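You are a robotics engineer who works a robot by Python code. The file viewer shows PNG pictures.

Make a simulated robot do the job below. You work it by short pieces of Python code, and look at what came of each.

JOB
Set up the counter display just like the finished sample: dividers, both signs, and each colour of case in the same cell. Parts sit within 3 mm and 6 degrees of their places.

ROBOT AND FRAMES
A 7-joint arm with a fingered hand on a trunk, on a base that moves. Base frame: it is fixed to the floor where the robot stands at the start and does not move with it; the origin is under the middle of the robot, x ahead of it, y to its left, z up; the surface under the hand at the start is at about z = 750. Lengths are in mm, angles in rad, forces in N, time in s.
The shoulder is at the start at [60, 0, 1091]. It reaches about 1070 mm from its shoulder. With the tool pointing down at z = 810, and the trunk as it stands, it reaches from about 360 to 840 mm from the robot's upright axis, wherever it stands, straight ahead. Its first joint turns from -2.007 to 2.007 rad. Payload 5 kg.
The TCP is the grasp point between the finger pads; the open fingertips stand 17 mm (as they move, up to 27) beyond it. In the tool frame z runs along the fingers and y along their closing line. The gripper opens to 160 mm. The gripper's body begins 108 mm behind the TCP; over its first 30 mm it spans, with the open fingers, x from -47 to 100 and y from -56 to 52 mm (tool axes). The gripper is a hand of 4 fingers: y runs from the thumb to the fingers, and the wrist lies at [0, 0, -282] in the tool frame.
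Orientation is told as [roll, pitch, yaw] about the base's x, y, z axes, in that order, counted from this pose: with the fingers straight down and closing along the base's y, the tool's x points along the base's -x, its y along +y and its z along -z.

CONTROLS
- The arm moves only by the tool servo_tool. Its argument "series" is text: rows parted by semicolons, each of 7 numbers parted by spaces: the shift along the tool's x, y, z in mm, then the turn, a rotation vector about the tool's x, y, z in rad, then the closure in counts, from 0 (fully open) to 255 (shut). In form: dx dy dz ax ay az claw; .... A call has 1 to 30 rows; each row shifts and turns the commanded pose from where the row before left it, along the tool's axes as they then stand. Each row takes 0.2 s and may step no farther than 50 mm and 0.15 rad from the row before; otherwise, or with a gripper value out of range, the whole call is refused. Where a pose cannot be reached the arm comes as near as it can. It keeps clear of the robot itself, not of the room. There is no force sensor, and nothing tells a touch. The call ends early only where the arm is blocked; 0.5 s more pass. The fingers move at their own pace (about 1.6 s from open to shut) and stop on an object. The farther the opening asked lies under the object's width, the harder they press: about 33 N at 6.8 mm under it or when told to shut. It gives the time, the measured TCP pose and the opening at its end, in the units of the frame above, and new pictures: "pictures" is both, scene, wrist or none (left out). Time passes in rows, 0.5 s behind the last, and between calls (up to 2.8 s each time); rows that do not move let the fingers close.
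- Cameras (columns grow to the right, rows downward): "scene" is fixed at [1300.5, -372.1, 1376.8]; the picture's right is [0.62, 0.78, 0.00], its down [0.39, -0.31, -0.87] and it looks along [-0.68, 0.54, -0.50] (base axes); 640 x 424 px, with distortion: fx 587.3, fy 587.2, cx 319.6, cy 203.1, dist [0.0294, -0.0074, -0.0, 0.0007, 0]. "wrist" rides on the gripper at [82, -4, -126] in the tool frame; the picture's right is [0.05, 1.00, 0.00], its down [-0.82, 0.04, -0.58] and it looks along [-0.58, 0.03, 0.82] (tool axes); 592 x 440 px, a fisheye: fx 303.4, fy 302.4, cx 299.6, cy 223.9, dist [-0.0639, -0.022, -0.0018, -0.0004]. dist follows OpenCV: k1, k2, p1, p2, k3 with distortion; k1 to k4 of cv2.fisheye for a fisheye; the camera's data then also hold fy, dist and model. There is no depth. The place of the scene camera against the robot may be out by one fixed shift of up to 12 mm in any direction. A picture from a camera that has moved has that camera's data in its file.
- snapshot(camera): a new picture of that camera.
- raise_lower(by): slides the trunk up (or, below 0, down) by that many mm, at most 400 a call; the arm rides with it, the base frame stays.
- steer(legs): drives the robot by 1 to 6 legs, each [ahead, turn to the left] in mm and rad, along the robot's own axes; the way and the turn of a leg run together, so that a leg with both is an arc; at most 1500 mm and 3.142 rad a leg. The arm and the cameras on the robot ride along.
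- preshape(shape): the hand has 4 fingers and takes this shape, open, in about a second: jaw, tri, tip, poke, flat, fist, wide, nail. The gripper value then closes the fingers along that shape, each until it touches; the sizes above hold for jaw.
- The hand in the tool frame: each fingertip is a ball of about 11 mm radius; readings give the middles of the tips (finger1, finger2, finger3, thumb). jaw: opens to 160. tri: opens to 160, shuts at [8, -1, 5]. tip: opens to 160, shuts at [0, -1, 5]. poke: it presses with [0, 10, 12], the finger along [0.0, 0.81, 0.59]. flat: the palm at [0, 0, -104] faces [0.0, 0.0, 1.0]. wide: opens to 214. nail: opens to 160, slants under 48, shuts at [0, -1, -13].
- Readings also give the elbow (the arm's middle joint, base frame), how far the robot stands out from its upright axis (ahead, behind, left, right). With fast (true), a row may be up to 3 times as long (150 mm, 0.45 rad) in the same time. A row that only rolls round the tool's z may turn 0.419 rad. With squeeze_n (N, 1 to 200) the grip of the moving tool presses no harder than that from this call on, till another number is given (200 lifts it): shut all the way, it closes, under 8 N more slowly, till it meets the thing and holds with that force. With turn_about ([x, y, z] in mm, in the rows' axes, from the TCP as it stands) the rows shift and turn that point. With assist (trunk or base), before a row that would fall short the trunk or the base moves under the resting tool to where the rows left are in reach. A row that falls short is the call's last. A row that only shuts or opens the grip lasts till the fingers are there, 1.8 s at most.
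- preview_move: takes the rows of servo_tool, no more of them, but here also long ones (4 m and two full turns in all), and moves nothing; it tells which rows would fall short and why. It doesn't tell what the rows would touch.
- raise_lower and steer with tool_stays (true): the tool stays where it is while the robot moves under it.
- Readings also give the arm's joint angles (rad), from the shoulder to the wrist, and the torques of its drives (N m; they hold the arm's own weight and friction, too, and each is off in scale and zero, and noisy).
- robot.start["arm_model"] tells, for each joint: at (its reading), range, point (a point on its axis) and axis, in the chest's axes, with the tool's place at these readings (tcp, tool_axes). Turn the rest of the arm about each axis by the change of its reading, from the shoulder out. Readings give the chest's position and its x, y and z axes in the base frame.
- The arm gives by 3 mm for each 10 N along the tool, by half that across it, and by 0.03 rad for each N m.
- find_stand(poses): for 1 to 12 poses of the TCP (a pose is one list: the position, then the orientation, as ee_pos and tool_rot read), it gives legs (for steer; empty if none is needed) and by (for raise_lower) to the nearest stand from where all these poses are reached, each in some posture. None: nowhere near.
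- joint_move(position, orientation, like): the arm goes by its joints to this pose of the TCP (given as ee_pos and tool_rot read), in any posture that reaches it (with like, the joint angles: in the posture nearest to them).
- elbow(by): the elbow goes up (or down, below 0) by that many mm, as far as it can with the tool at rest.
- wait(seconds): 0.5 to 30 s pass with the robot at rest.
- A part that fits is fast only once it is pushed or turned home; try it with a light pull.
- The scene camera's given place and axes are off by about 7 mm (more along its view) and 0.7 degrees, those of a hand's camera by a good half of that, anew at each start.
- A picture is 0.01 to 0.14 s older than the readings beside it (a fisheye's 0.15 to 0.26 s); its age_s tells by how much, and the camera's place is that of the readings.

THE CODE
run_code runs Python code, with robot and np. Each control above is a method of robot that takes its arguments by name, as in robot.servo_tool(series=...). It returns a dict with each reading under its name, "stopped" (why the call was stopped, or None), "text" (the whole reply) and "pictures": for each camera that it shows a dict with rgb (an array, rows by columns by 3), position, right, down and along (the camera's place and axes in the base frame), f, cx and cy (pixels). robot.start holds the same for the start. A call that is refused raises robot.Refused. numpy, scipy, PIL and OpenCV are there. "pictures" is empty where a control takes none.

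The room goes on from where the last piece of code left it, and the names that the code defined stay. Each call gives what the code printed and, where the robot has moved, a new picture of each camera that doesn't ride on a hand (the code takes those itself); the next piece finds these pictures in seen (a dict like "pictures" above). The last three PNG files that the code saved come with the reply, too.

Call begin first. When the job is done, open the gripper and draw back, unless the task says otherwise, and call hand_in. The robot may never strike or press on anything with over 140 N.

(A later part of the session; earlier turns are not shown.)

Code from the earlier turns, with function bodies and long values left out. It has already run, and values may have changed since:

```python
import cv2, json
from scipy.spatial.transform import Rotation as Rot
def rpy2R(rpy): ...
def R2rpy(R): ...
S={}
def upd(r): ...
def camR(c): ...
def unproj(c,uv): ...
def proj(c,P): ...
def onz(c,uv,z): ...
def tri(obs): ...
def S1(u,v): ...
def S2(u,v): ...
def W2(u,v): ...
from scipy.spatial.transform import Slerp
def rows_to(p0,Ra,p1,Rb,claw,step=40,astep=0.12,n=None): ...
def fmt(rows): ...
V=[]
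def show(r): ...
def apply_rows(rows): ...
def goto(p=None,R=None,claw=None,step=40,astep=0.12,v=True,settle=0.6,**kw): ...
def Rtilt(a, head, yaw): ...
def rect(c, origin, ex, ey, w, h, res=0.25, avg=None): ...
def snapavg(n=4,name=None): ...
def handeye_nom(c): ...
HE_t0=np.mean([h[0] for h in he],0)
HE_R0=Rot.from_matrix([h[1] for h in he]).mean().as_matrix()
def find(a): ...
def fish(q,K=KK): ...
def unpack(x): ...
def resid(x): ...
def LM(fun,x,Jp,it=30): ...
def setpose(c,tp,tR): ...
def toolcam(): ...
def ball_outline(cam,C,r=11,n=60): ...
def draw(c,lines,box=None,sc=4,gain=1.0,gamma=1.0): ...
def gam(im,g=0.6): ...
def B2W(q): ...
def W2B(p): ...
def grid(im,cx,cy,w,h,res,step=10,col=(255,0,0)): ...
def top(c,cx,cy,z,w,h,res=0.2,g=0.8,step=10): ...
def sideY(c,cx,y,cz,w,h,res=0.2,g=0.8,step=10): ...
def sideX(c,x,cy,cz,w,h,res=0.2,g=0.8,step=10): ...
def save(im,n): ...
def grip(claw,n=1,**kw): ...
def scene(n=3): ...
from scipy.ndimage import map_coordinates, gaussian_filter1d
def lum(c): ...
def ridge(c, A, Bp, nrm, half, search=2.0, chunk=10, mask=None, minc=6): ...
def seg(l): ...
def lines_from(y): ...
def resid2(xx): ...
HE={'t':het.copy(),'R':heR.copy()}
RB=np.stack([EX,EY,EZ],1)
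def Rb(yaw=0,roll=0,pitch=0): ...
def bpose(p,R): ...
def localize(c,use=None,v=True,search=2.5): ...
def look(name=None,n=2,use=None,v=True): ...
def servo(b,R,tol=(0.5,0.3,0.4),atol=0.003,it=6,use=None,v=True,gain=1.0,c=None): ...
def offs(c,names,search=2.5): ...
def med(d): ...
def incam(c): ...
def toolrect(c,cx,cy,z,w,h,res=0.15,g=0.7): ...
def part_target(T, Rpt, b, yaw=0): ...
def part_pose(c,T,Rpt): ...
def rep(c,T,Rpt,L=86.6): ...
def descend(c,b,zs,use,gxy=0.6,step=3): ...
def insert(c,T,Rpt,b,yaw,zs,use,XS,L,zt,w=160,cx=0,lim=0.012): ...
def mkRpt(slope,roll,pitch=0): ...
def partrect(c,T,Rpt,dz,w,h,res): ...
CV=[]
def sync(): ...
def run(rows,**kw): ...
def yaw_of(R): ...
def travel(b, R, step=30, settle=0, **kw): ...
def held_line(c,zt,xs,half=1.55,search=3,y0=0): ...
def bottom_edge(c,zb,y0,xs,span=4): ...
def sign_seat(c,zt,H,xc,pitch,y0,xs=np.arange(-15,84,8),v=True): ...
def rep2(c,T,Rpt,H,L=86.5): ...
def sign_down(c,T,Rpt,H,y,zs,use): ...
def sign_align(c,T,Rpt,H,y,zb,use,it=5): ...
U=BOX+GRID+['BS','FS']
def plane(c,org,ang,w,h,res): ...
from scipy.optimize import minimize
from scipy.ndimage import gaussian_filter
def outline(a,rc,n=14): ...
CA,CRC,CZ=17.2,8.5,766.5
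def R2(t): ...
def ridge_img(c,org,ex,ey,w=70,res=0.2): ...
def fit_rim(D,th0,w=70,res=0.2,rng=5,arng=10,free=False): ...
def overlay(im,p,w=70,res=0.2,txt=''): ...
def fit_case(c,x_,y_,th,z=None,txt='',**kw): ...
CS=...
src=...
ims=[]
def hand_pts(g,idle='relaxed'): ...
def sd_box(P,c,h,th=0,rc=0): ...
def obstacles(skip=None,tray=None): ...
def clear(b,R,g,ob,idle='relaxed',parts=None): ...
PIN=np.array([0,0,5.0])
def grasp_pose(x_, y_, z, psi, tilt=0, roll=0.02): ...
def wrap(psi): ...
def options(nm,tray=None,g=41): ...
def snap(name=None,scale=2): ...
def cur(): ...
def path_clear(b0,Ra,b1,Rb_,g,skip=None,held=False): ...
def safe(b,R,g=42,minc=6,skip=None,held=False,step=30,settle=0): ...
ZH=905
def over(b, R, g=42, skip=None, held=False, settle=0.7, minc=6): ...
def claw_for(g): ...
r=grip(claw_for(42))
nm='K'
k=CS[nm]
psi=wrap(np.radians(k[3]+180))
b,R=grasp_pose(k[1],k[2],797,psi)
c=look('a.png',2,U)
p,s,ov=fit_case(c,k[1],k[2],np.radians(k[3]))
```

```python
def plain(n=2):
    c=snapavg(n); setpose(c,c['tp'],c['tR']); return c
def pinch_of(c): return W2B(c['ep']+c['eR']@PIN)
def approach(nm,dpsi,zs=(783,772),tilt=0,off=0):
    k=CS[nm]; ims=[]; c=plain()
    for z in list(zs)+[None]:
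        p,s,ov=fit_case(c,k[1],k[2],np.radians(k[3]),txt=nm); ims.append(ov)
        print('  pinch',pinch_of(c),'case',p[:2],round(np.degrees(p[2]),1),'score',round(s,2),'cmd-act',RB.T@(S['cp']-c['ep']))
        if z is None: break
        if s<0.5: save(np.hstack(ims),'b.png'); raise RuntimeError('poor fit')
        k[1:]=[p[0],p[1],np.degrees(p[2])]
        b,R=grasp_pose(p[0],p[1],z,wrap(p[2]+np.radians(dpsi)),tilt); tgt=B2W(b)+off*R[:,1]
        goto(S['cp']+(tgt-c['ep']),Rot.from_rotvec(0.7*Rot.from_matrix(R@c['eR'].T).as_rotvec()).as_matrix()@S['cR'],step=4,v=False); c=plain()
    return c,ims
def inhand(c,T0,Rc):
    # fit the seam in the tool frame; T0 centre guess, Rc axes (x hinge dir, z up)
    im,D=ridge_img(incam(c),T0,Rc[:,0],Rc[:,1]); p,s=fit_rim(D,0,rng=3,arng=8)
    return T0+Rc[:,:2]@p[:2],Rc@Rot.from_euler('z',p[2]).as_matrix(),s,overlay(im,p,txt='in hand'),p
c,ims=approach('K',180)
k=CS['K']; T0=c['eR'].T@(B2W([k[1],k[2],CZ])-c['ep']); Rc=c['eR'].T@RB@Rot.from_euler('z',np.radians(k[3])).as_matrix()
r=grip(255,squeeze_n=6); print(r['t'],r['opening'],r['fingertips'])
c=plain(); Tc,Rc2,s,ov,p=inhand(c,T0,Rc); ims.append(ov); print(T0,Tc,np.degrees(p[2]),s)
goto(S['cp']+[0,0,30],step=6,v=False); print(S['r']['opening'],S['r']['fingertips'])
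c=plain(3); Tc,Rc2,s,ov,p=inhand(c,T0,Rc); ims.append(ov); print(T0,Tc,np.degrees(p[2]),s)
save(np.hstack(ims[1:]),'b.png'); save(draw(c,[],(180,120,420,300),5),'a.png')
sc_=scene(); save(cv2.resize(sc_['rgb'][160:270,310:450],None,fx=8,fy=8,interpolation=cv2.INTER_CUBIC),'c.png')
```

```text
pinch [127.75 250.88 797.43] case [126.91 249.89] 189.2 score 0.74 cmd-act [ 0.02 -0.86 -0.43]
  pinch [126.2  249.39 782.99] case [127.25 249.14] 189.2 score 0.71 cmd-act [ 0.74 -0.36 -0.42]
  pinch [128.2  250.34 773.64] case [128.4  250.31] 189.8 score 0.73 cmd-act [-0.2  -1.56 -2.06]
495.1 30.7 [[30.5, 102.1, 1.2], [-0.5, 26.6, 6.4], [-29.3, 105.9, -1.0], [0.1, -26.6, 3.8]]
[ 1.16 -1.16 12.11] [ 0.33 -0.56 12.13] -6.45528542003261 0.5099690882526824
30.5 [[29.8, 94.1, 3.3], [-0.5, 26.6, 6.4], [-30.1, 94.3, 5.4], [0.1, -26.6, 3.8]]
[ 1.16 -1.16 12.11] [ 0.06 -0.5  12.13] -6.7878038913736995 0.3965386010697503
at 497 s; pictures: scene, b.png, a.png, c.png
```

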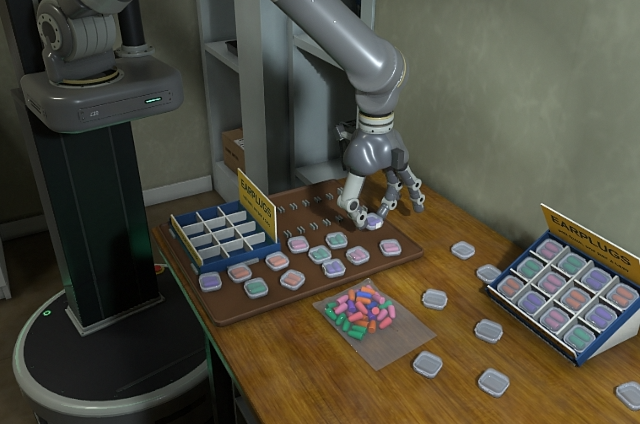

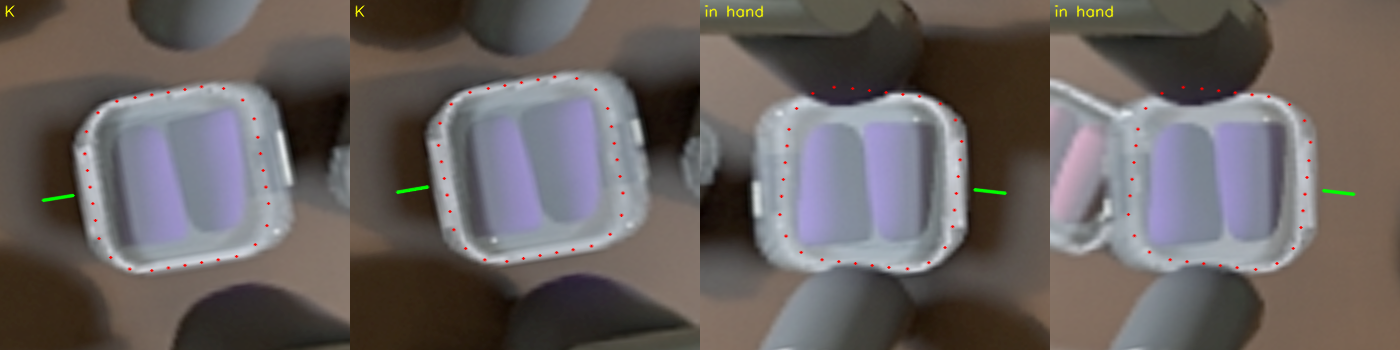

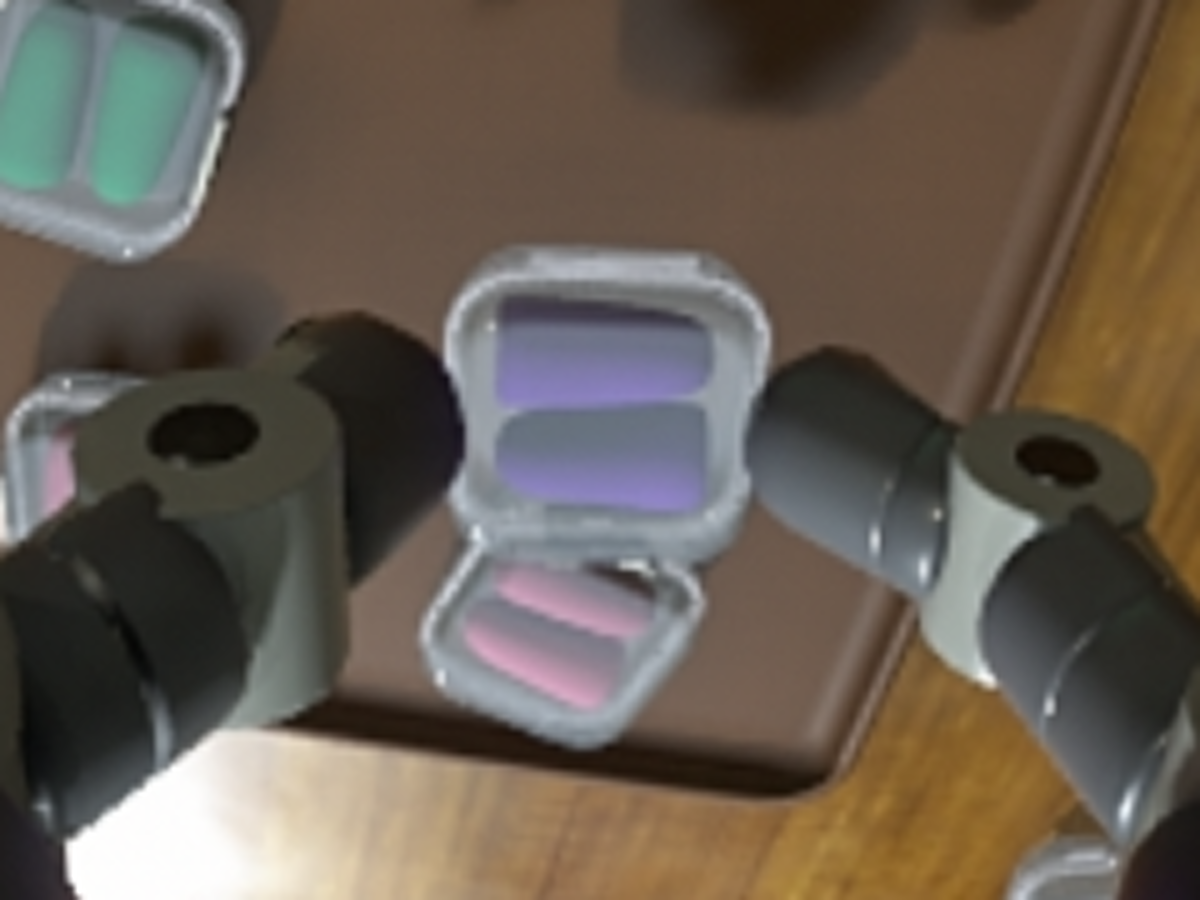

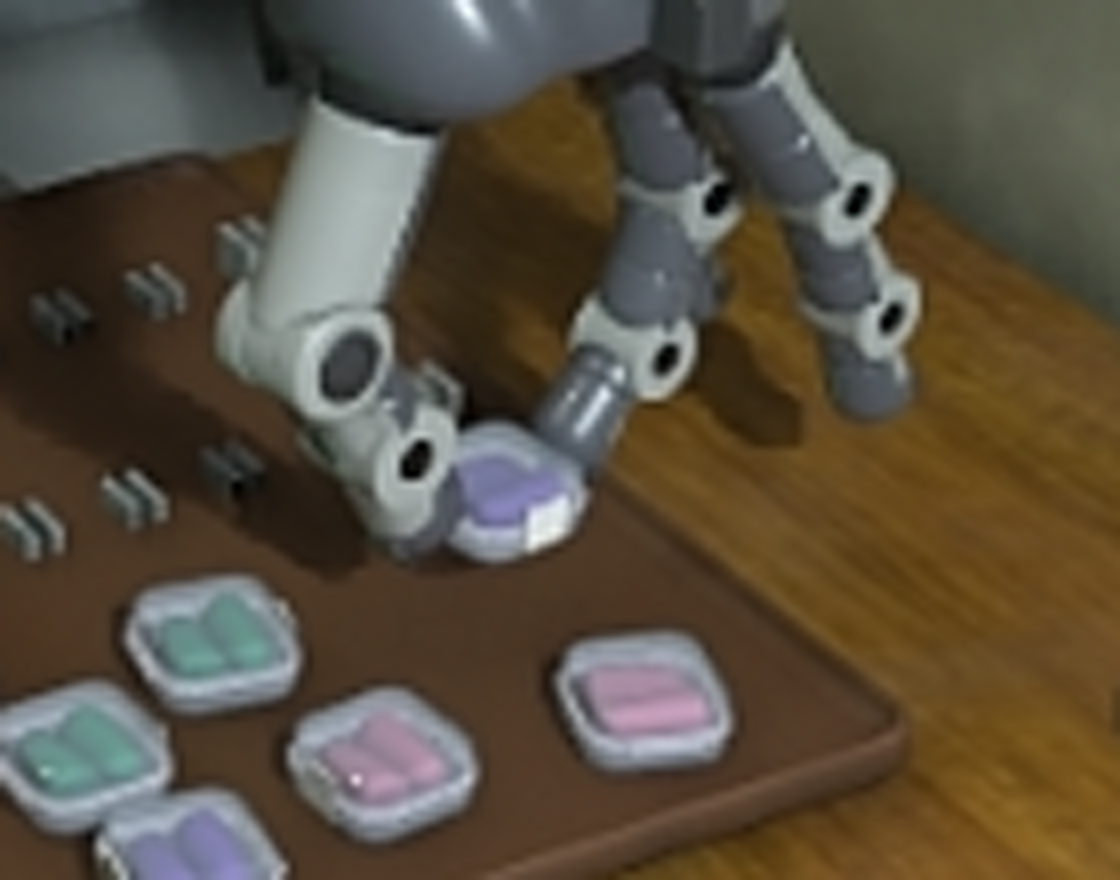

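```python
def feat(im):
    im=im.astype(np.float32); s=im.sum(2)+30; ch=(im.max(2)-im.min(2))/s*3
    return gaussian_filter(ch,2.0)
def register(imA,imB,res=0.2,rad=14.5,p0=(0,0,0)):
    # find (dx,dy,dth) so that B(R q + d) ~ A(q)
    A=feat(imA);Bf=feat(imB); w=imA.shape[0]*res
    g=np.arange(-rad,rad+.01,0.5); q=np.stack(np.meshgrid(g,g),-1).reshape(-1,2)
    samp=lambda I,q:map_coordinates(I,[(w/2-q[:,1])/res-.5,(q[:,0]+w/2)/res-.5],order=1)
    a=samp(A,q); a=(a-a.mean())/a.std()
    def f(p):
        b=samp(Bf,q@R2(p[2]/12).T+p[:2]); return -np.mean(a*(b-b.mean())/b.std())
    p0=np.array(p0,float); s=minimize(f,p0,method='Nelder-Mead',options=dict(initial_simplex=p0+np.r_[np.zeros((1,3)),np.eye(3)*1.0],xatol=0.01,fatol=1e-6))
    return np.array([s.x[0],s.x[1],s.x[2]/12]),-s.fun
def inhand(c,cref,T0,Rc):
    A=rect(incam(cref),T0,Rc[:,0],Rc[:,1],70,70,0.2); Bi=rect(incam(c),T0,Rc[:,0],Rc[:,1],70,70,0.2)
    p,s=register(A,Bi); print('  in hand shift',p[:2],round(np.degrees(p[2]),1),'corr',round(s,3))
    return T0+Rc[:,:2]@p[:2],Rc@Rot.from_euler('z',p[2]).as_matrix(),s,overlay(Bi,p,txt='in hand')
cref=V[-3]
Tc,Rch,s,ov=inhand(c,cref,T0,Rc)
CELL={(r_,c_):np.array([[-67.5,-22.7,22.2,67.2][c_],[45.1,0.3,-44.9][r_]]) for r_ in range(3) for c_ in range(4)}
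def place_pose(xy,zc,Tc,Rch,th=np.pi/2):
    R=RB@Rot.from_euler('z',th).as_matrix()@Rch.T
    return W2B(B2W([xy[0],xy[1],zc])-R@Tc),R
def case_now(c,Tc,Rch):
    Rr=RB.T@c['eR']@Rch; return W2B(c['ep']+c['eR']@Tc),np.degrees(np.arctan2(Rr[1,0],Rr[0,0])),Rr[:2,2]
held=CS.pop('K')
b,R=place_pose(CELL[1,3],800,Tc,Rch); print(b,np.degrees(yaw_of(R)))
over(b,R,g=31,held=True)
c=look('a.png',2,U); Tc,Rch,s,ov2=inhand(c,cref,T0,Rc); print(case_now(c,Tc,Rch),pinch_of(c)); save(np.hstack([ov,ov2]),'b.png')
```

```text
in hand shift [ 0.17 -0.69] 0.4 corr 0.971
[ 67.43  -0.99 812.14] -89.9971040180844
loc [ 67.83  -0.46 812.42] ang mrad [   -3.    -13.2 -1570.3] sig [0.08 0.08 0.17] mad 0.15 {'left': 4, 'right': 6, 'backout': 7, 'LF': 10, 'LB': 18, 'SL': 13, 'SM': 10, 'SR': 3, 'BS': 16, 'FS': 9} d [ 0.59 -0.05 -0.61]
  in hand shift [ 1.77 -0.62] -2.8 corr 0.718
(array([ 67.46,   2.43, 800.29]), np.float64(86.87634857843896), array([0.01, 0.  ])) [ 67.89  -0.47 807.42]
at 504 s; pictures: scene, a.png, b.png
```

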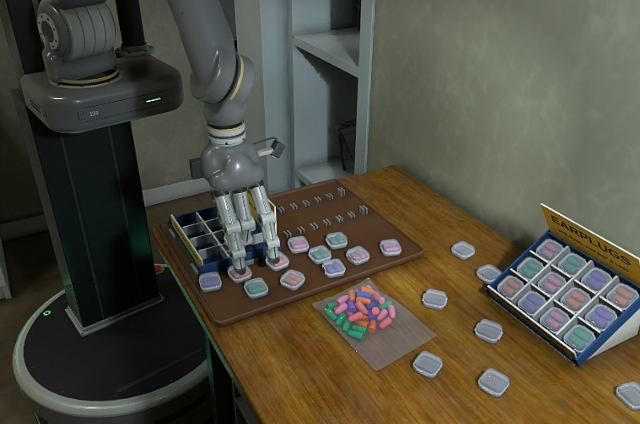

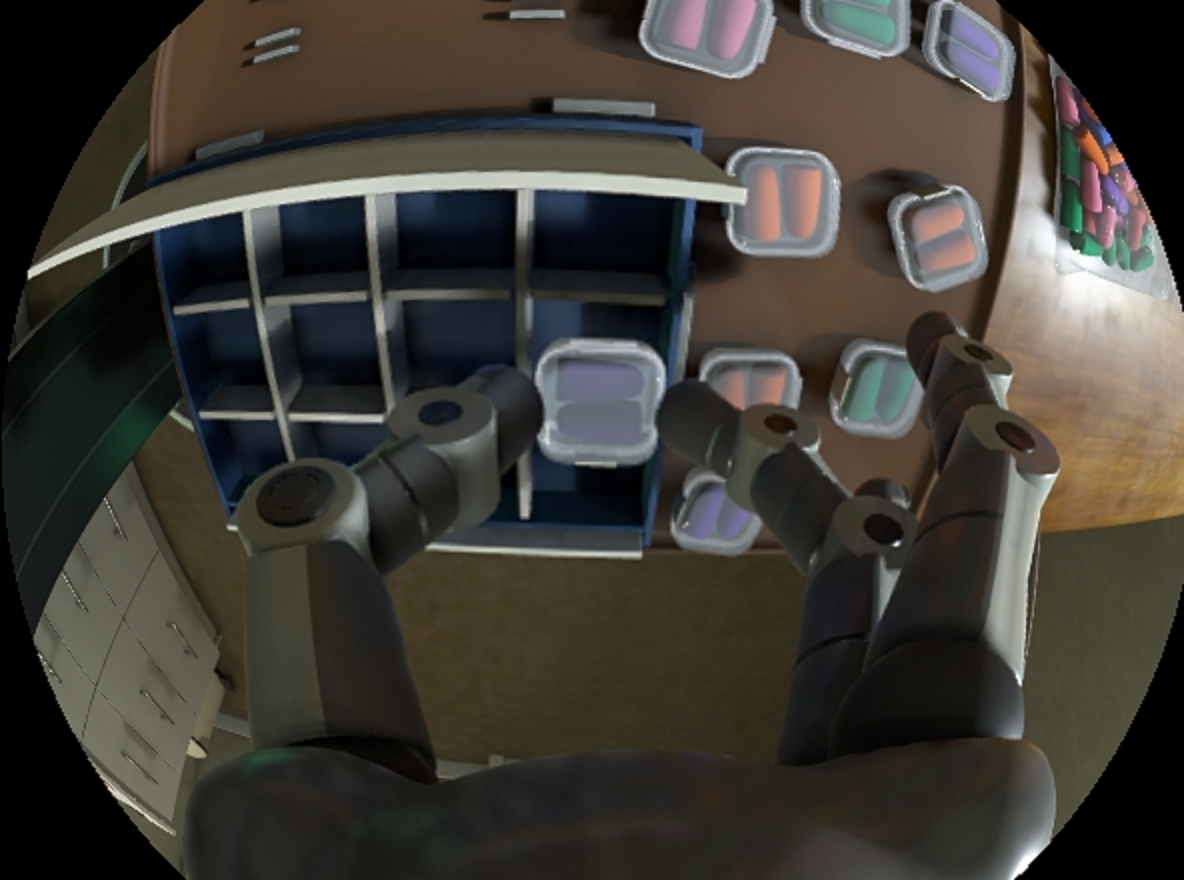

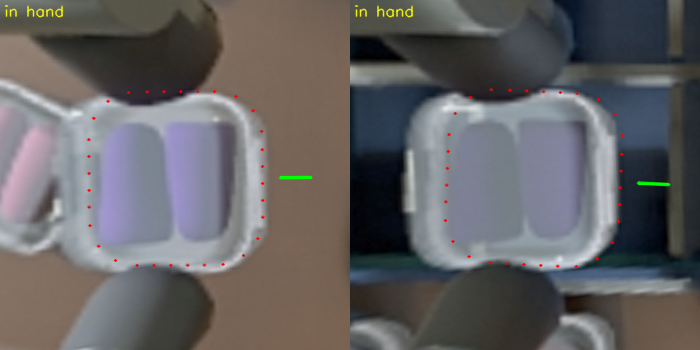

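```python
Tc,Rch,s,ov=inhand(V[-2],cref,T0,Rc)
def lower(c,xy,Tc,Rch,zp=793.4,tol=0.5):
    dz=(c['eR']@(PIN-Tc))[2]
    for z,n in ((zp+5,2),(zp,2)):
        for it in range(n):
            b,R=place_pose(xy,z-dz,Tc,Rch); e=B2W(b)-c['ep']; eb=RB.T@e; ae=Rot.from_matrix(R@c['eR'].T).as_rotvec()
            if it>0 and np.abs(eb[:2]).max()<tol and -0.6<eb[2]<0.6: break
            g=np.array([0.8,0.8,1.0 if it==0 else 0.7])
            goto(S['cp']+RB@(eb*g),Rot.from_rotvec(0.5*ae*(np.linalg.norm(ae)>0.012)).as_matrix()@S['cR'],step=3,v=False); c=look(None,1,U,v=False)
    cn=case_now(c,Tc,Rch); print('  before release: case',cn[0],round(cn[1],1),'pinch z',round(pinch_of(c)[2],1),'cmd-act',RB.T@(S['cp']-c['ep']),'sig',c['sig'])
    return c
CZB=CZ+2.9
def check(c,cell,txt=''):
    xy=CELL[cell]; p,s,ov=fit_case(c,xy[0],xy[1],np.pi/2,z=CZB,txt=txt,rng=4,arng=20)
    nomxy=np.array([[-67.5,-22.5,22.5,67.5][cell[1]],[45,0,-45][cell[0]]])
    print('  landed',cell,'off',p[:2]-nomxy,'turn',round(np.degrees(p[2])-90,1),'score',round(s,2)); return p,s,ov
c=lower(c,CELL[1,3],Tc,Rch)
i0=draw(c,[],(220,120,380,280),3)
r=grip(claw_for(46)); print(r['opening'],r['fingertips'])
c=look(None,2,U,v=False); p,s,ov=check(c,(1,3)); i1=draw(c,[],(220,120,380,280),3)
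goto(S['cp']+[0,0,25],step=8,v=False); c=look(None,2,U,v=False); p,s,ov2=check(c,(1,3))
save(np.hstack([i0,i1]),'a.png'); save(np.hstack([ov,ov2]),'b.png')
```

```text
in hand shift [ 0.17 -0.69] 0.4 corr 0.971
  before release: case [ 67.14   0.59 786.51] 90.0 pinch z 793.6 cmd-act [-0.6  -1.71 -0.09] sig [0.07 0.08 0.14]
46.9 [[29.8, 124.2, -14.2], [-0.2, 33.2, 5.7], [-29.9, 116.6, -7.8], [-0.2, -35.9, 4.0]]
  landed (1, 3) off [-0.53 -1.3 ] turn 0.4 score 0.8
  landed (1, 3) off [-0.49 -1.25] turn 1.2 score 0.83
at 512 s; pictures: scene, a.png, b.png
```

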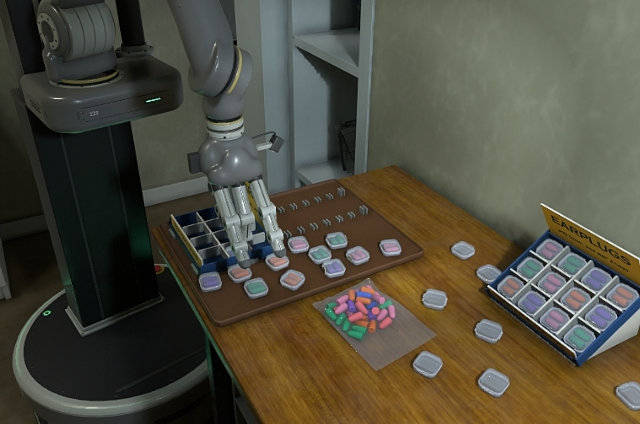

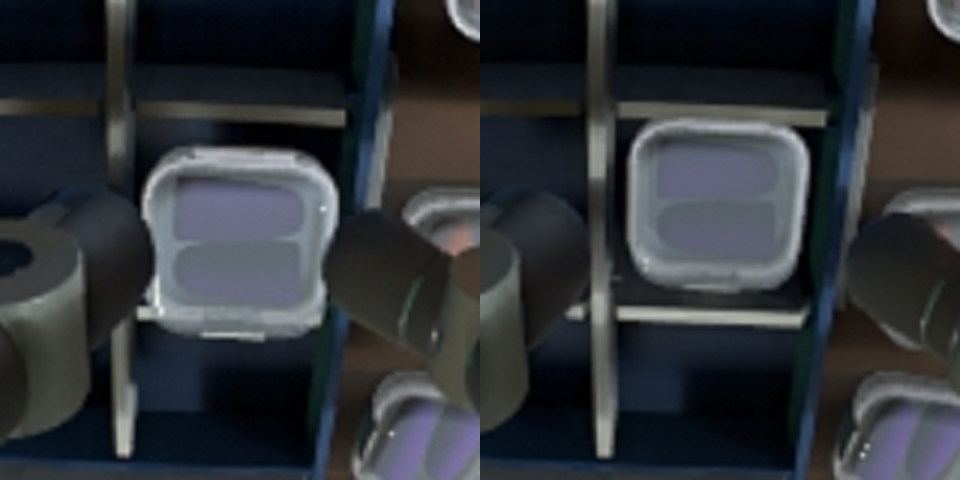

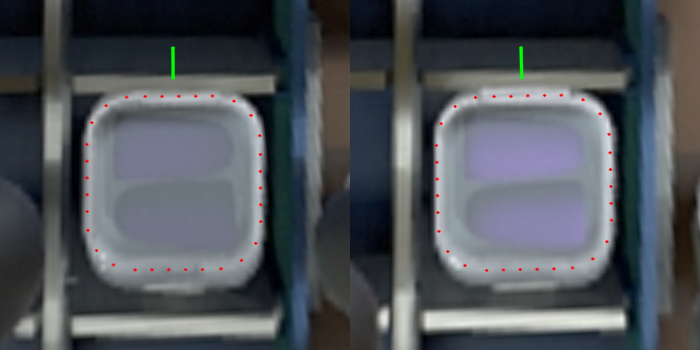

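```python
HELD={}
def pick(nm,dpsi,tilt=0,off=0,z=772.8,g=42):
    k=CS[nm]; b,R=grasp_pose(k[1],k[2],797,wrap(np.radians(k[3]+dpsi)),tilt)
    b2,R2_=grasp_pose(k[1],k[2],z,wrap(np.radians(k[3]+dpsi)),tilt); b2=b2+off*(RB.T@R2_[:,1])
    print(nm,'model clearance',clear(b2,R2_,g,obstacles(nm)),'droop',clear(b2,R2_,g,obstacles(nm),'droop')['idle'])
    b0,Ra=cur()
    if b0[2]<ZH-1: safe([b0[0],b0[1],ZH],Ra,46,-3,step=25)
    grip(claw_for(g))
    over(b,R,g)
    c,ims=approach(nm,dpsi,(782,z),tilt,off)
    if pinch_of(c)[2]>z+1.2:
        goto(S['cp']+[0,0,-1.0],v=False); c=plain(); print('  pinch z',pinch_of(c)[2])
    T0=c['eR'].T@(B2W([k[1],k[2],CZ])-c['ep']); Rc=c['eR'].T@RB@Rot.from_euler('z',np.radians(k[3])).as_matrix()
    p,s,ov=fit_case(c,k[1],k[2],np.radians(k[3]),rng=2.4,arng=4)
    if s>0.55: T0=c['eR'].T@(B2W([p[0],p[1],CZ])-c['ep'])
    cref=c
    r=run([[0,0,0,0,0,0,255]],squeeze_n=6)
    goto(S['cp']+[0,0,30],step=6,v=False); print('  opening',S['r']['opening'],S['r']['fingertips'])
    c=plain(3); Tc,Rch,s,ov=inhand(c,cref,T0,Rc); ims.append(ov); print('  Tc',Tc)
    HELD.update(nm=nm,Tc=Tc,Rch=Rch,cref=cref,T0=T0,Rc=Rc,ims=ims[1:],k=CS[nm],c=c)
    save(np.hstack(HELD['ims']),'b.png')
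    if not(27<S['r']['opening']<40) or s<0.75: raise RuntimeError('grip doubtful')
    CS.pop(nm)
def put(cell,bias=(0,0)):
    Tc,Rch=HELD['Tc'],HELD['Rch']; xy=CELL[cell]+np.array(bias)
    b,R=place_pose(xy,800,Tc,Rch); b2,_=place_pose(xy,786.4,Tc,Rch)
    print('place clearance',clear(b2,R,32,obstacles(),'droop'),clear(b2,R,46,obstacles())['idle'])
    over(b,R,g=31,held=True)
    c=look(None,2,U); _,_,_,ov=inhand(c,HELD['cref'],HELD['T0'],HELD['Rc'])
    c=lower(c,xy,Tc,Rch); i0=rect(incam(c),HELD['T0'],HELD['Rc'][:,0],HELD['Rc'][:,1],70,70,0.2)
    r=grip(claw_for(46))
    goto(S['cp']+[0,0,25],step=8,v=False); c=look(None,2,U,v=False); p,s,ov2=check(c,cell,HELD['k'][0]); print('  signs',med(offs(c,['BS','FS'],6)),'q7',S['r']['joint angles'][6])
    save(np.vstack([np.hstack(HELD['ims'][-3:]),np.hstack([ov,gam(i0,0.8),ov2])]),'b.png'); save(draw(c,[],None,2),'a.png')
pick('L',0,tilt=0.15)
```

```text
L model clearance {'finger': (7.5, 'rimB'), 'thumb': (1.4, 'J'), 'idle': (61.2, 'rimB'), 'palm': (106.6, 'I'), 'cam': (107.4, 'holdbig')} droop (24.5, 'rimB')
  pinch [183.4  258.   799.08] case [183.31 256.81] -17.5 score 0.52 cmd-act [ 0.49 -0.89 -2.08]
  pinch [183.83 256.63 780.62] case [184.12 256.59] -19.5 score 0.51 cmd-act [-0.05 -0.7  -0.7 ]
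  pinch [183.91 257.66 773.54] case [183.65 257.37] -17.1 score 0.5 cmd-act [ 0.17 -1.77 -1.43]
  opening 30.8 [[29.8, 103.0, 1.8], [0.5, 24.5, 6.6], [-30.7, 99.1, 2.5], [0.4, -27.9, 4.0]]
  in hand shift [0.23 0.04] 0.4 corr 0.811
  Tc [ 0.33 -1.05 12.05]
at 526 s; pictures: scene, b.png
```

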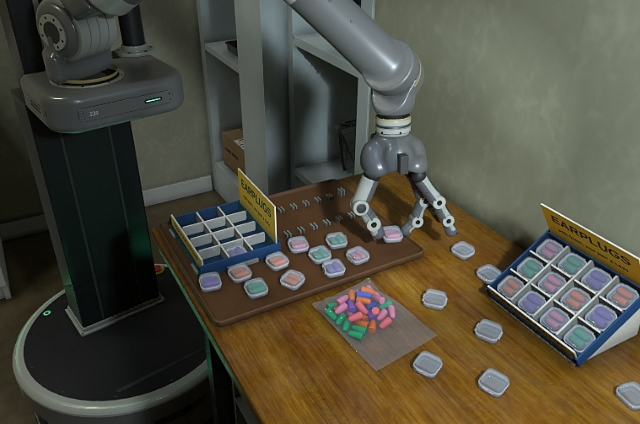

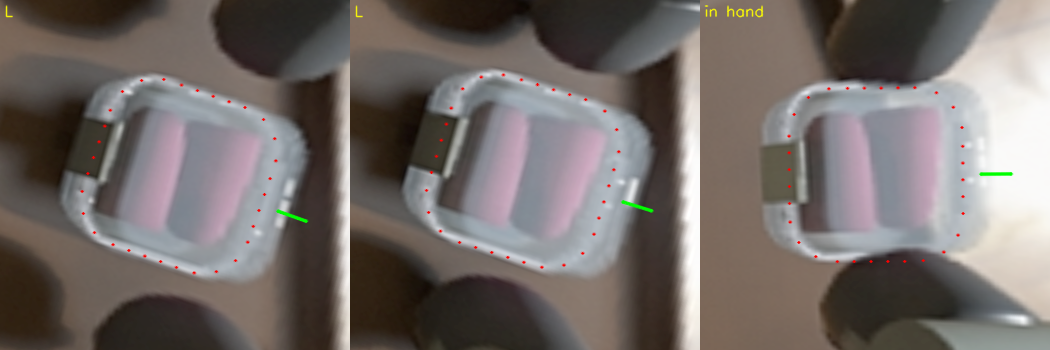

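```python
b,R=place_pose(CELL[0,0],800,HELD['Tc'],HELD['Rch'])
b0,Ra=cur(); safe([b0[0],b0[1],ZH],Ra,31,-3,held=True)
print(robot.preview_move(series=fmt(rows_to(S['cp'],S['cR'],B2W([b[0],b[1],ZH]),R,255)+rows_to(B2W([b[0],b[1],ZH]),R,B2W(b-[0,0,15]),R,255)))['text'])
put((0,0))
```

```text
every row is in reach
fingertips at the last pose, as now bent (base frame): [[300.0, 111.0, 793.0], [381.0, 130.0, 792.0], [312.0, 169.0, 802.0], [434.0, 122.0, 793.0]]
place clearance {'finger': (2.4, 'wx-90'), 'thumb': (1.1, 'wx-45'), 'idle': (36.9, 'BS'), 'palm': (50.9, 'BS'), 'cam': (104.2, 'FS')} (46.4, 'BS')
Traceback (most recent call last):
  File "code82", line 5, in <module>
    put((0,0))
    ~~~^^^^^^^
  File "code81", line 29, in put
    over(b,R,g=31,held=True)
    ~~~~^^^^^^^^^^^^^^^^^^^^
  File "code77", line 35, in over
    safe(b,R,g,2,skip,held,step=25,settle=settle)
    ~~~~^^^^^^^^^^^^^^^^^^^^^^^^^^^^^^^^^^^^^^^^^
  File "code77", line 26, in safe
    if m[0]<minc: raise RuntimeError(f'path too close {m}')
                  ^^^^^^^^^^^^^^^^^^^^^^^^^^^^^^^^^^^^^^^^^
RuntimeError: path too close (-0.4, 'BS', 'case', '', np.float64(0.62))
at 531 s; pictures: scene
```

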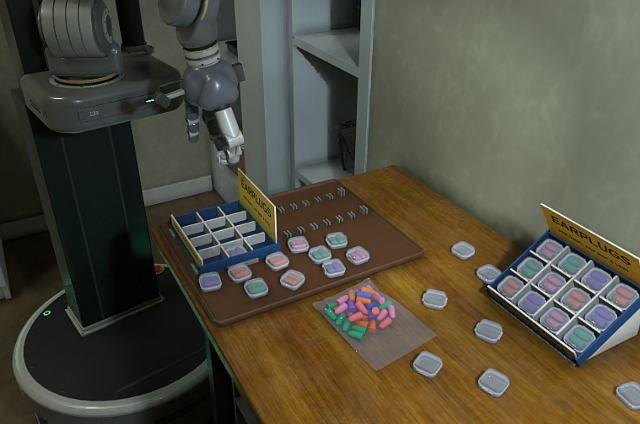

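```python
def put(cell,bias=(0,0)):
    Tc,Rch=HELD['Tc'],HELD['Rch']; xy=CELL[cell]+np.array(bias)
    ap=np.array([0,[-12,0,6][cell[0]]])
    b,R=place_pose(xy+ap,803 if cell[0]<2 else 806,Tc,Rch); b2,_=place_pose(xy,786.4,Tc,Rch)
    print('place clearance',clear(b2,R,32,obstacles(),'droop'),clear(b2,R,46,obstacles())['idle'])
    over(b,R,g=31,held=True)
    c=look(None,2,U)
    if cell[0]!=1:
        b,R=place_pose(xy+ap*0.15,797,Tc,Rch)
        if cell[0]==2: goto(S['cp']+(B2W(b)-c['ep'])*[0,0,1],step=3,v=False,settle=0); goto(S['cp']+(B2W(b)-c['ep'])*[1,1,0],step=3,v=False)
        else: goto(S['cp']+B2W(b)-c['ep'],step=3,v=False)
        c=look(None,2,U,v=False)
    _,_,_,ov=inhand(c,HELD['cref'],HELD['T0'],HELD['Rc'])
    c=lower(c,xy,Tc,Rch); i0=rect(incam(c),HELD['T0'],HELD['Rc'][:,0],HELD['Rc'][:,1],70,70,0.2)
    r=grip(claw_for(46))
    goto(S['cp']+[0,0,25]+RB@np.r_[ap*0.6,0],step=8,v=False); c=look(None,2,U,v=False); p,s,ov2=check(c,cell,HELD['k'][0]); print('  signs',med(offs(c,['BS','FS'],6)),'q7',S['r']['joint angles'][6])
    save(np.vstack([np.hstack(HELD['ims'][-3:]),np.hstack([ov,gam(i0,0.8),ov2])]),'b.png'); save(draw(c,[],None,2),'a.png')
put((0,0))
```

```text
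place clearance {'finger': (2.4, 'wx-90'), 'thumb': (1.1, 'wx-45'), 'idle': (36.9, 'BS'), 'palm': (50.9, 'BS'), 'cam': (104.2, 'FS')} (46.4, 'BS')
loc [-68.47  32.26 815.54] ang mrad [ 160.6   19.7 1583.8] sig [0.06 0.06 0.09] mad 0.13 {'left': 12, 'right': 8, 'backin': 3, 'frontin': 14, 'LF': 20, 'LB': 19, 'SL': 13, 'SM': 15, 'SR': 15, 'BS': 14, 'FS': 8} d [ 0.26 -1.3   0.15]
  in hand shift [-3.39  2.1 ] 20.7 corr 0.254
  before release: case [-67.06  44.92 786.92] 90.1 pinch z 794.0 cmd-act [-0.46  0.01 -1.54] sig [0.05 0.06 0.08]
  landed (0, 0) off [-1.33  1.35] turn 0.1 score 0.78
  signs {'BS': -0.15, 'FS': 0.2} q7 -2.644
at 543 s; pictures: scene, b.png, a.png
```

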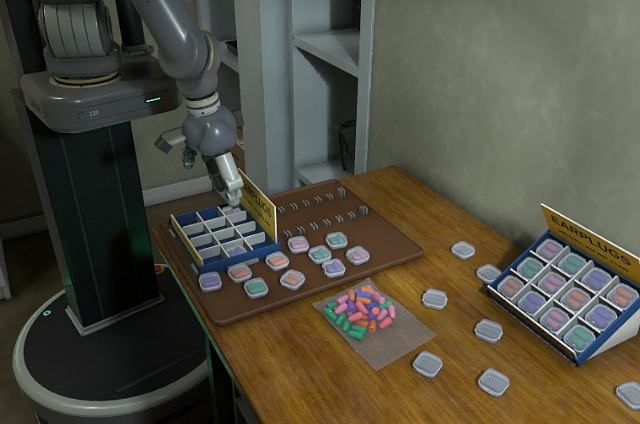

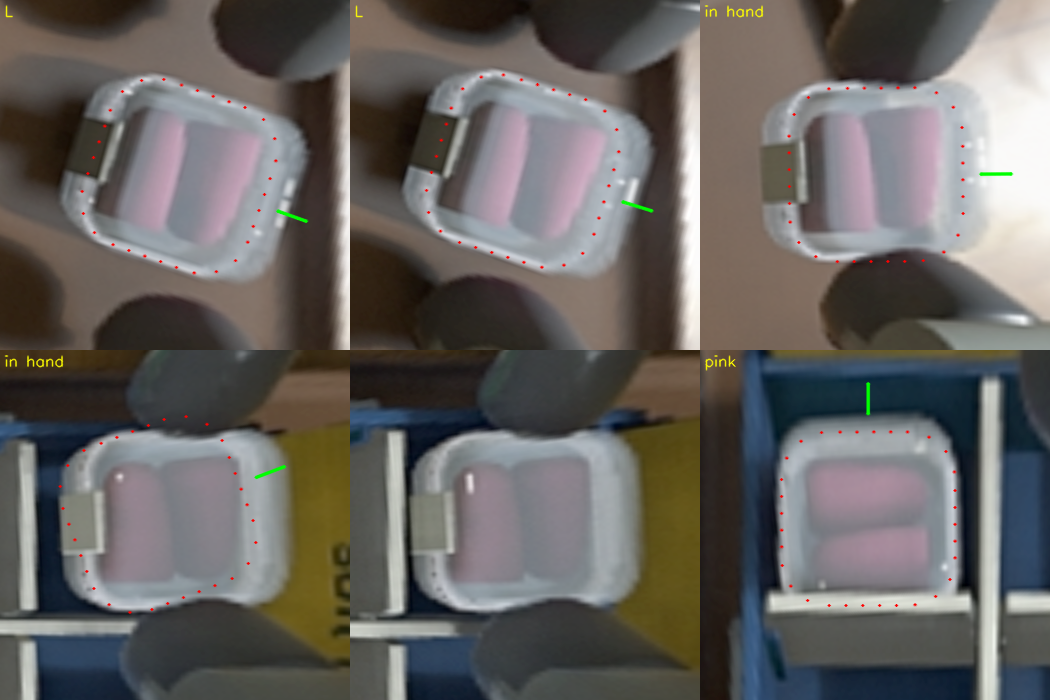

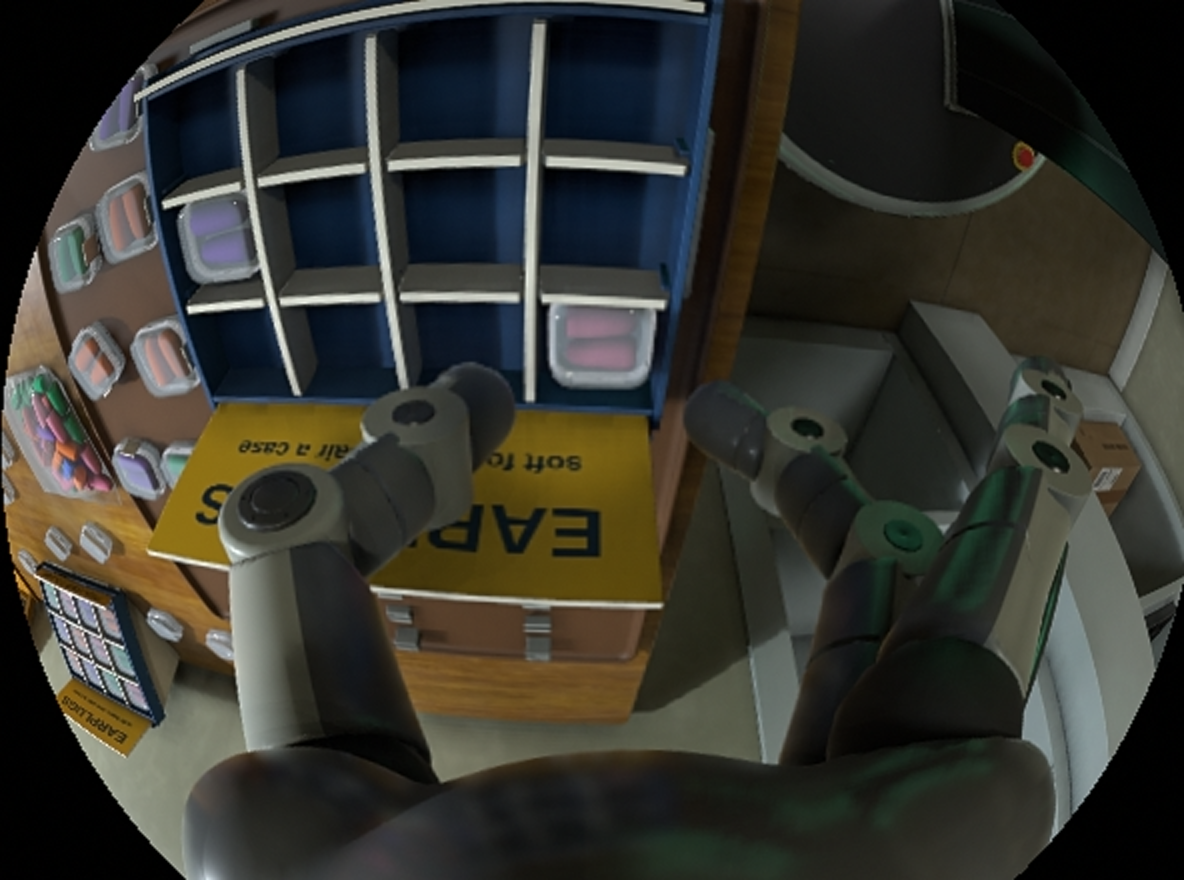

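```python
DONE={(1,3):'purple',(0,0):'pink'}
def survey(poses,cells=None,name='b.png'):
    ims=[];out=[]
    for b,psi in poses:
        b0,Ra=cur()
        if b0[2]<885: safe([b0[0],b0[1],885],Ra,46,-3,step=25)
        safe(b,Rb(psi),46,settle=0.7); c=look(None,4,U,v=False); print('camera',W2B(c['position']).round(0),'sig',c['sig']); out.append(c)
        for cell in (cells or DONE): ims.append(check(c,cell,f'{cell} {DONE[cell]}')[2])
    while len(ims)%4: ims.append(ims[0]*0)
    save(np.vstack([np.hstack(ims[i:i+4]) for i in range(0,len(ims),4)]),name); return out
out=survey([([10,25,885],0),([60,5,885],0)])
```

```text
camera [ -77.   21. 1019.] sig [0.12 0.11 0.17]
  landed (1, 3) off [-0.67 -0.92] turn 1.7 score 0.58
  landed (0, 0) off [-1.36  0.25] turn 1.7 score 0.95
camera [ -26.    0. 1018.] sig [0.12 0.11 0.16]
  landed (1, 3) off [ 0.35 -1.05] turn -0.0 score 0.78
  landed (0, 0) off [-1.29  0.65] turn -1.0 score 0.5
at 550 s; pictures: scene, b.png
```

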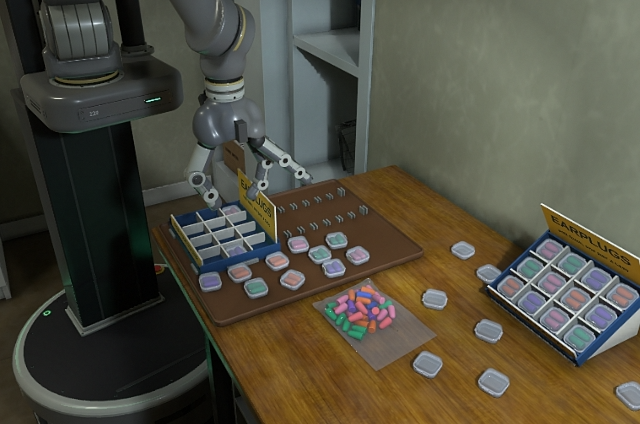

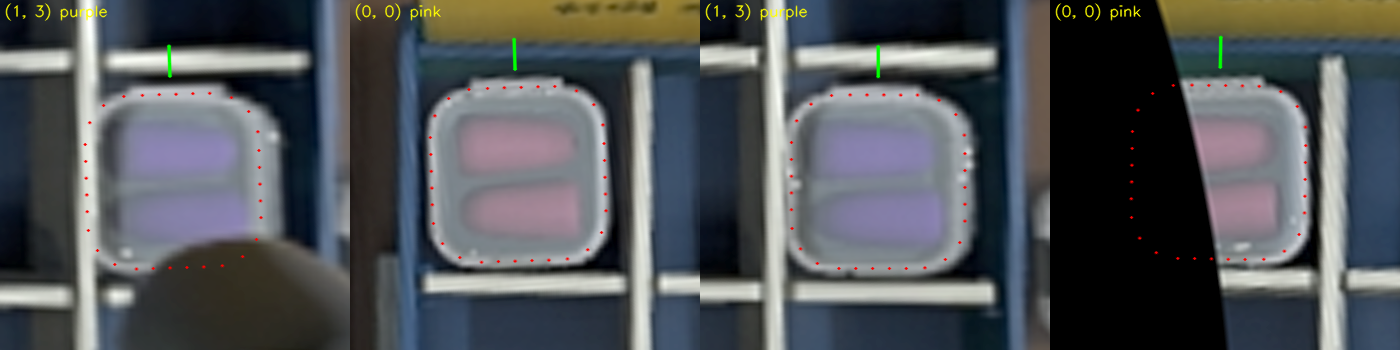

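```python
pick('B',0,z=773.0)
```

```text
B model clearance {'finger': (1.5, 'rimR'), 'thumb': (1.1, 'A'), 'idle': (54.4, 'rimR'), 'palm': (46.7, 'BS'), 'cam': (65.8, 'BS')} droop (20.9, 'rimR')
  pinch [183.78  55.7  796.83] case [181.52  55.83] -62.3 score 0.68 cmd-act [-1.08 -1.39  0.17]
  pinch [181.38  54.75 781.68] case [181.91  55.4 ] -62.0 score 0.67 cmd-act [-0.94 -0.29  0.5 ]
  pinch [181.16  55.84 773.52] case [183.28  53.31] -62.4 score 0.66 cmd-act [-0.2  -0.71 -0.03]
  opening 30.3 [[29.7, 99.0, 2.9], [-0.2, 25.7, 6.6], [-29.7, 95.4, 3.7], [0.0, -27.3, 3.2]]
  in hand shift [ 0.2 -0.8] -0.7 corr 0.906
  Tc [-0.97 -0.33 12.01]
at 562 s; pictures: scene, b.png
```

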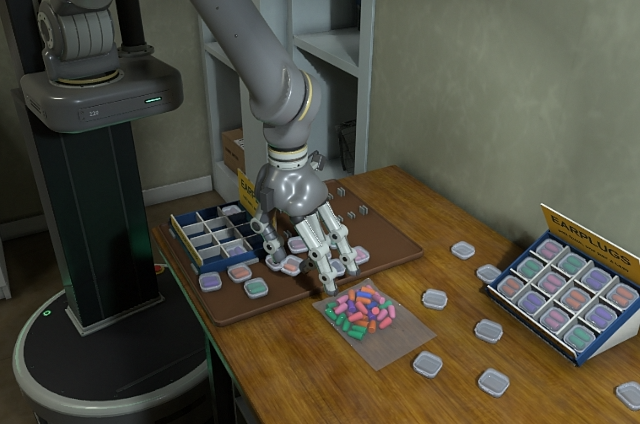

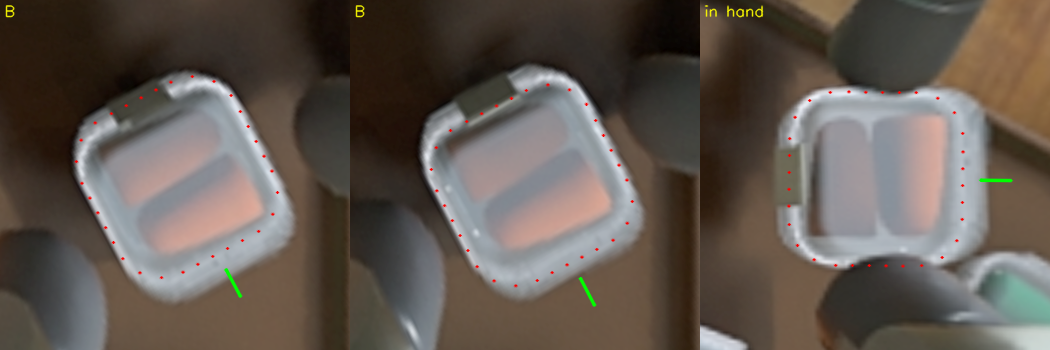

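```python
def silh(c,T0,Rc,d0=0):
    # near and far outline along the case's hinge axis -> centre offset along that axis
    t=incam(c); im=rect(t,T0,Rc[:,0],Rc[:,1],70,70,0.2).astype(np.float32); g=np.log(im.min(2)+20)
    xs=(np.arange(350)+.5)*0.2-35; ys=35-(np.arange(350)+.5)*0.2
    pr=g[(np.abs(ys)>6.5)&(np.abs(ys)<8.5)].mean(0); d=gaussian_filter1d(pr,2,order=1)
    cam=Rc.T@(HE['t']-T0); sg=-np.sign(cam[0]); L=abs(cam[0]); H=cam[2]
    far=-L+(L+17)*H/(H-6.5); near=-L+(L-17)*H/(H+7)
    e=[]
    for ex_,pol in ((sg*far,-sg),(sg*near,sg)):
        m=np.abs(xs-ex_-d0)<3.2; j=np.argmax(np.where(m,d*pol,-9)); e.append((xs[j]-ex_,d[j]*pol))
    return e
print(silh(HELD['c'],HELD['T0'],HELD['Rc']), 'current',HELD['Rc'].T@(HELD['Tc']-HELD['T0']))
def refine():
    e=silh(HELD['c'],HELD['T0'],HELD['Rc']); e2=silh(HELD['cref'],HELD['T0'],HELD['Rc']); ax=HELD['Rc'][:,0]; cur_=ax@(HELD['Tc']-HELD['T0'])
    print('  outline',np.round(e,2).tolist(),'before grip',np.round(e2,2).tolist(),'was',round(cur_,2))
    for ee,add in ((e,0),(e2,cur_)):
        if min(ee[0][1],ee[1][1])>0.02 and abs(ee[0][0]-ee[1][0])<2:
            new=(ee[0][0]+ee[1][0])/2+add; HELD['Tc']=HELD['Tc']+ax*(new-cur_); print('  now',round(new,2),HELD['Tc']); return
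refine()
```

```text
[(np.float64(1.004834234770101), np.float64(0.10746622830629349)), (np.float64(0.7406346160642556), np.float64(0.10262717306613922))] current [ 0.2 -0.8 -0. ]
  outline [[1.0, 0.11], [0.74, 0.1]] before grip [[0.8, 0.07], [0.54, 0.22]] was 0.2
  now 0.87 [-1.64 -0.33 12.01]
at 562 s; pictures: none, as the robot has not moved
```

```python
put((2,0)); DONE[2,0]='orange'
```

```text
place clearance {'finger': (2.2, 'wx-90'), 'thumb': (1.2, 'wx-45'), 'idle': (52.5, 'rimF'), 'palm': (88.0, 'BS'), 'cam': (123.8, 'FS')} (87.4, 'FS')
loc [-67.17 -38.5  818.11] ang mrad [   4.2   23.3 1573.1] sig [0.09 0.1  0.15] mad 0.16 {'left': 5, 'right': 6, 'backin': 2, 'LF': 11, 'LB': 6, 'SL': 12, 'SM': 7, 'SR': 9, 'BS': 6, 'FS': 20} d [ 0.29 -0.44 -0.66]
  in hand shift [-1.19 -1.23] 0.7 corr 0.26
  before release: case [-67.59 -44.84 786.76] 89.6 pinch z 793.8 cmd-act [-0.35 -0.6   0.15] sig [0.08 0.1  0.15]
  landed (2, 0) off [-0.71 -1.23] turn 1.4 score 0.79
  signs {'BS': -0.05, 'FS': 0.1} q7 -2.609
at 582 s; pictures: scene, b.png, a.png
```

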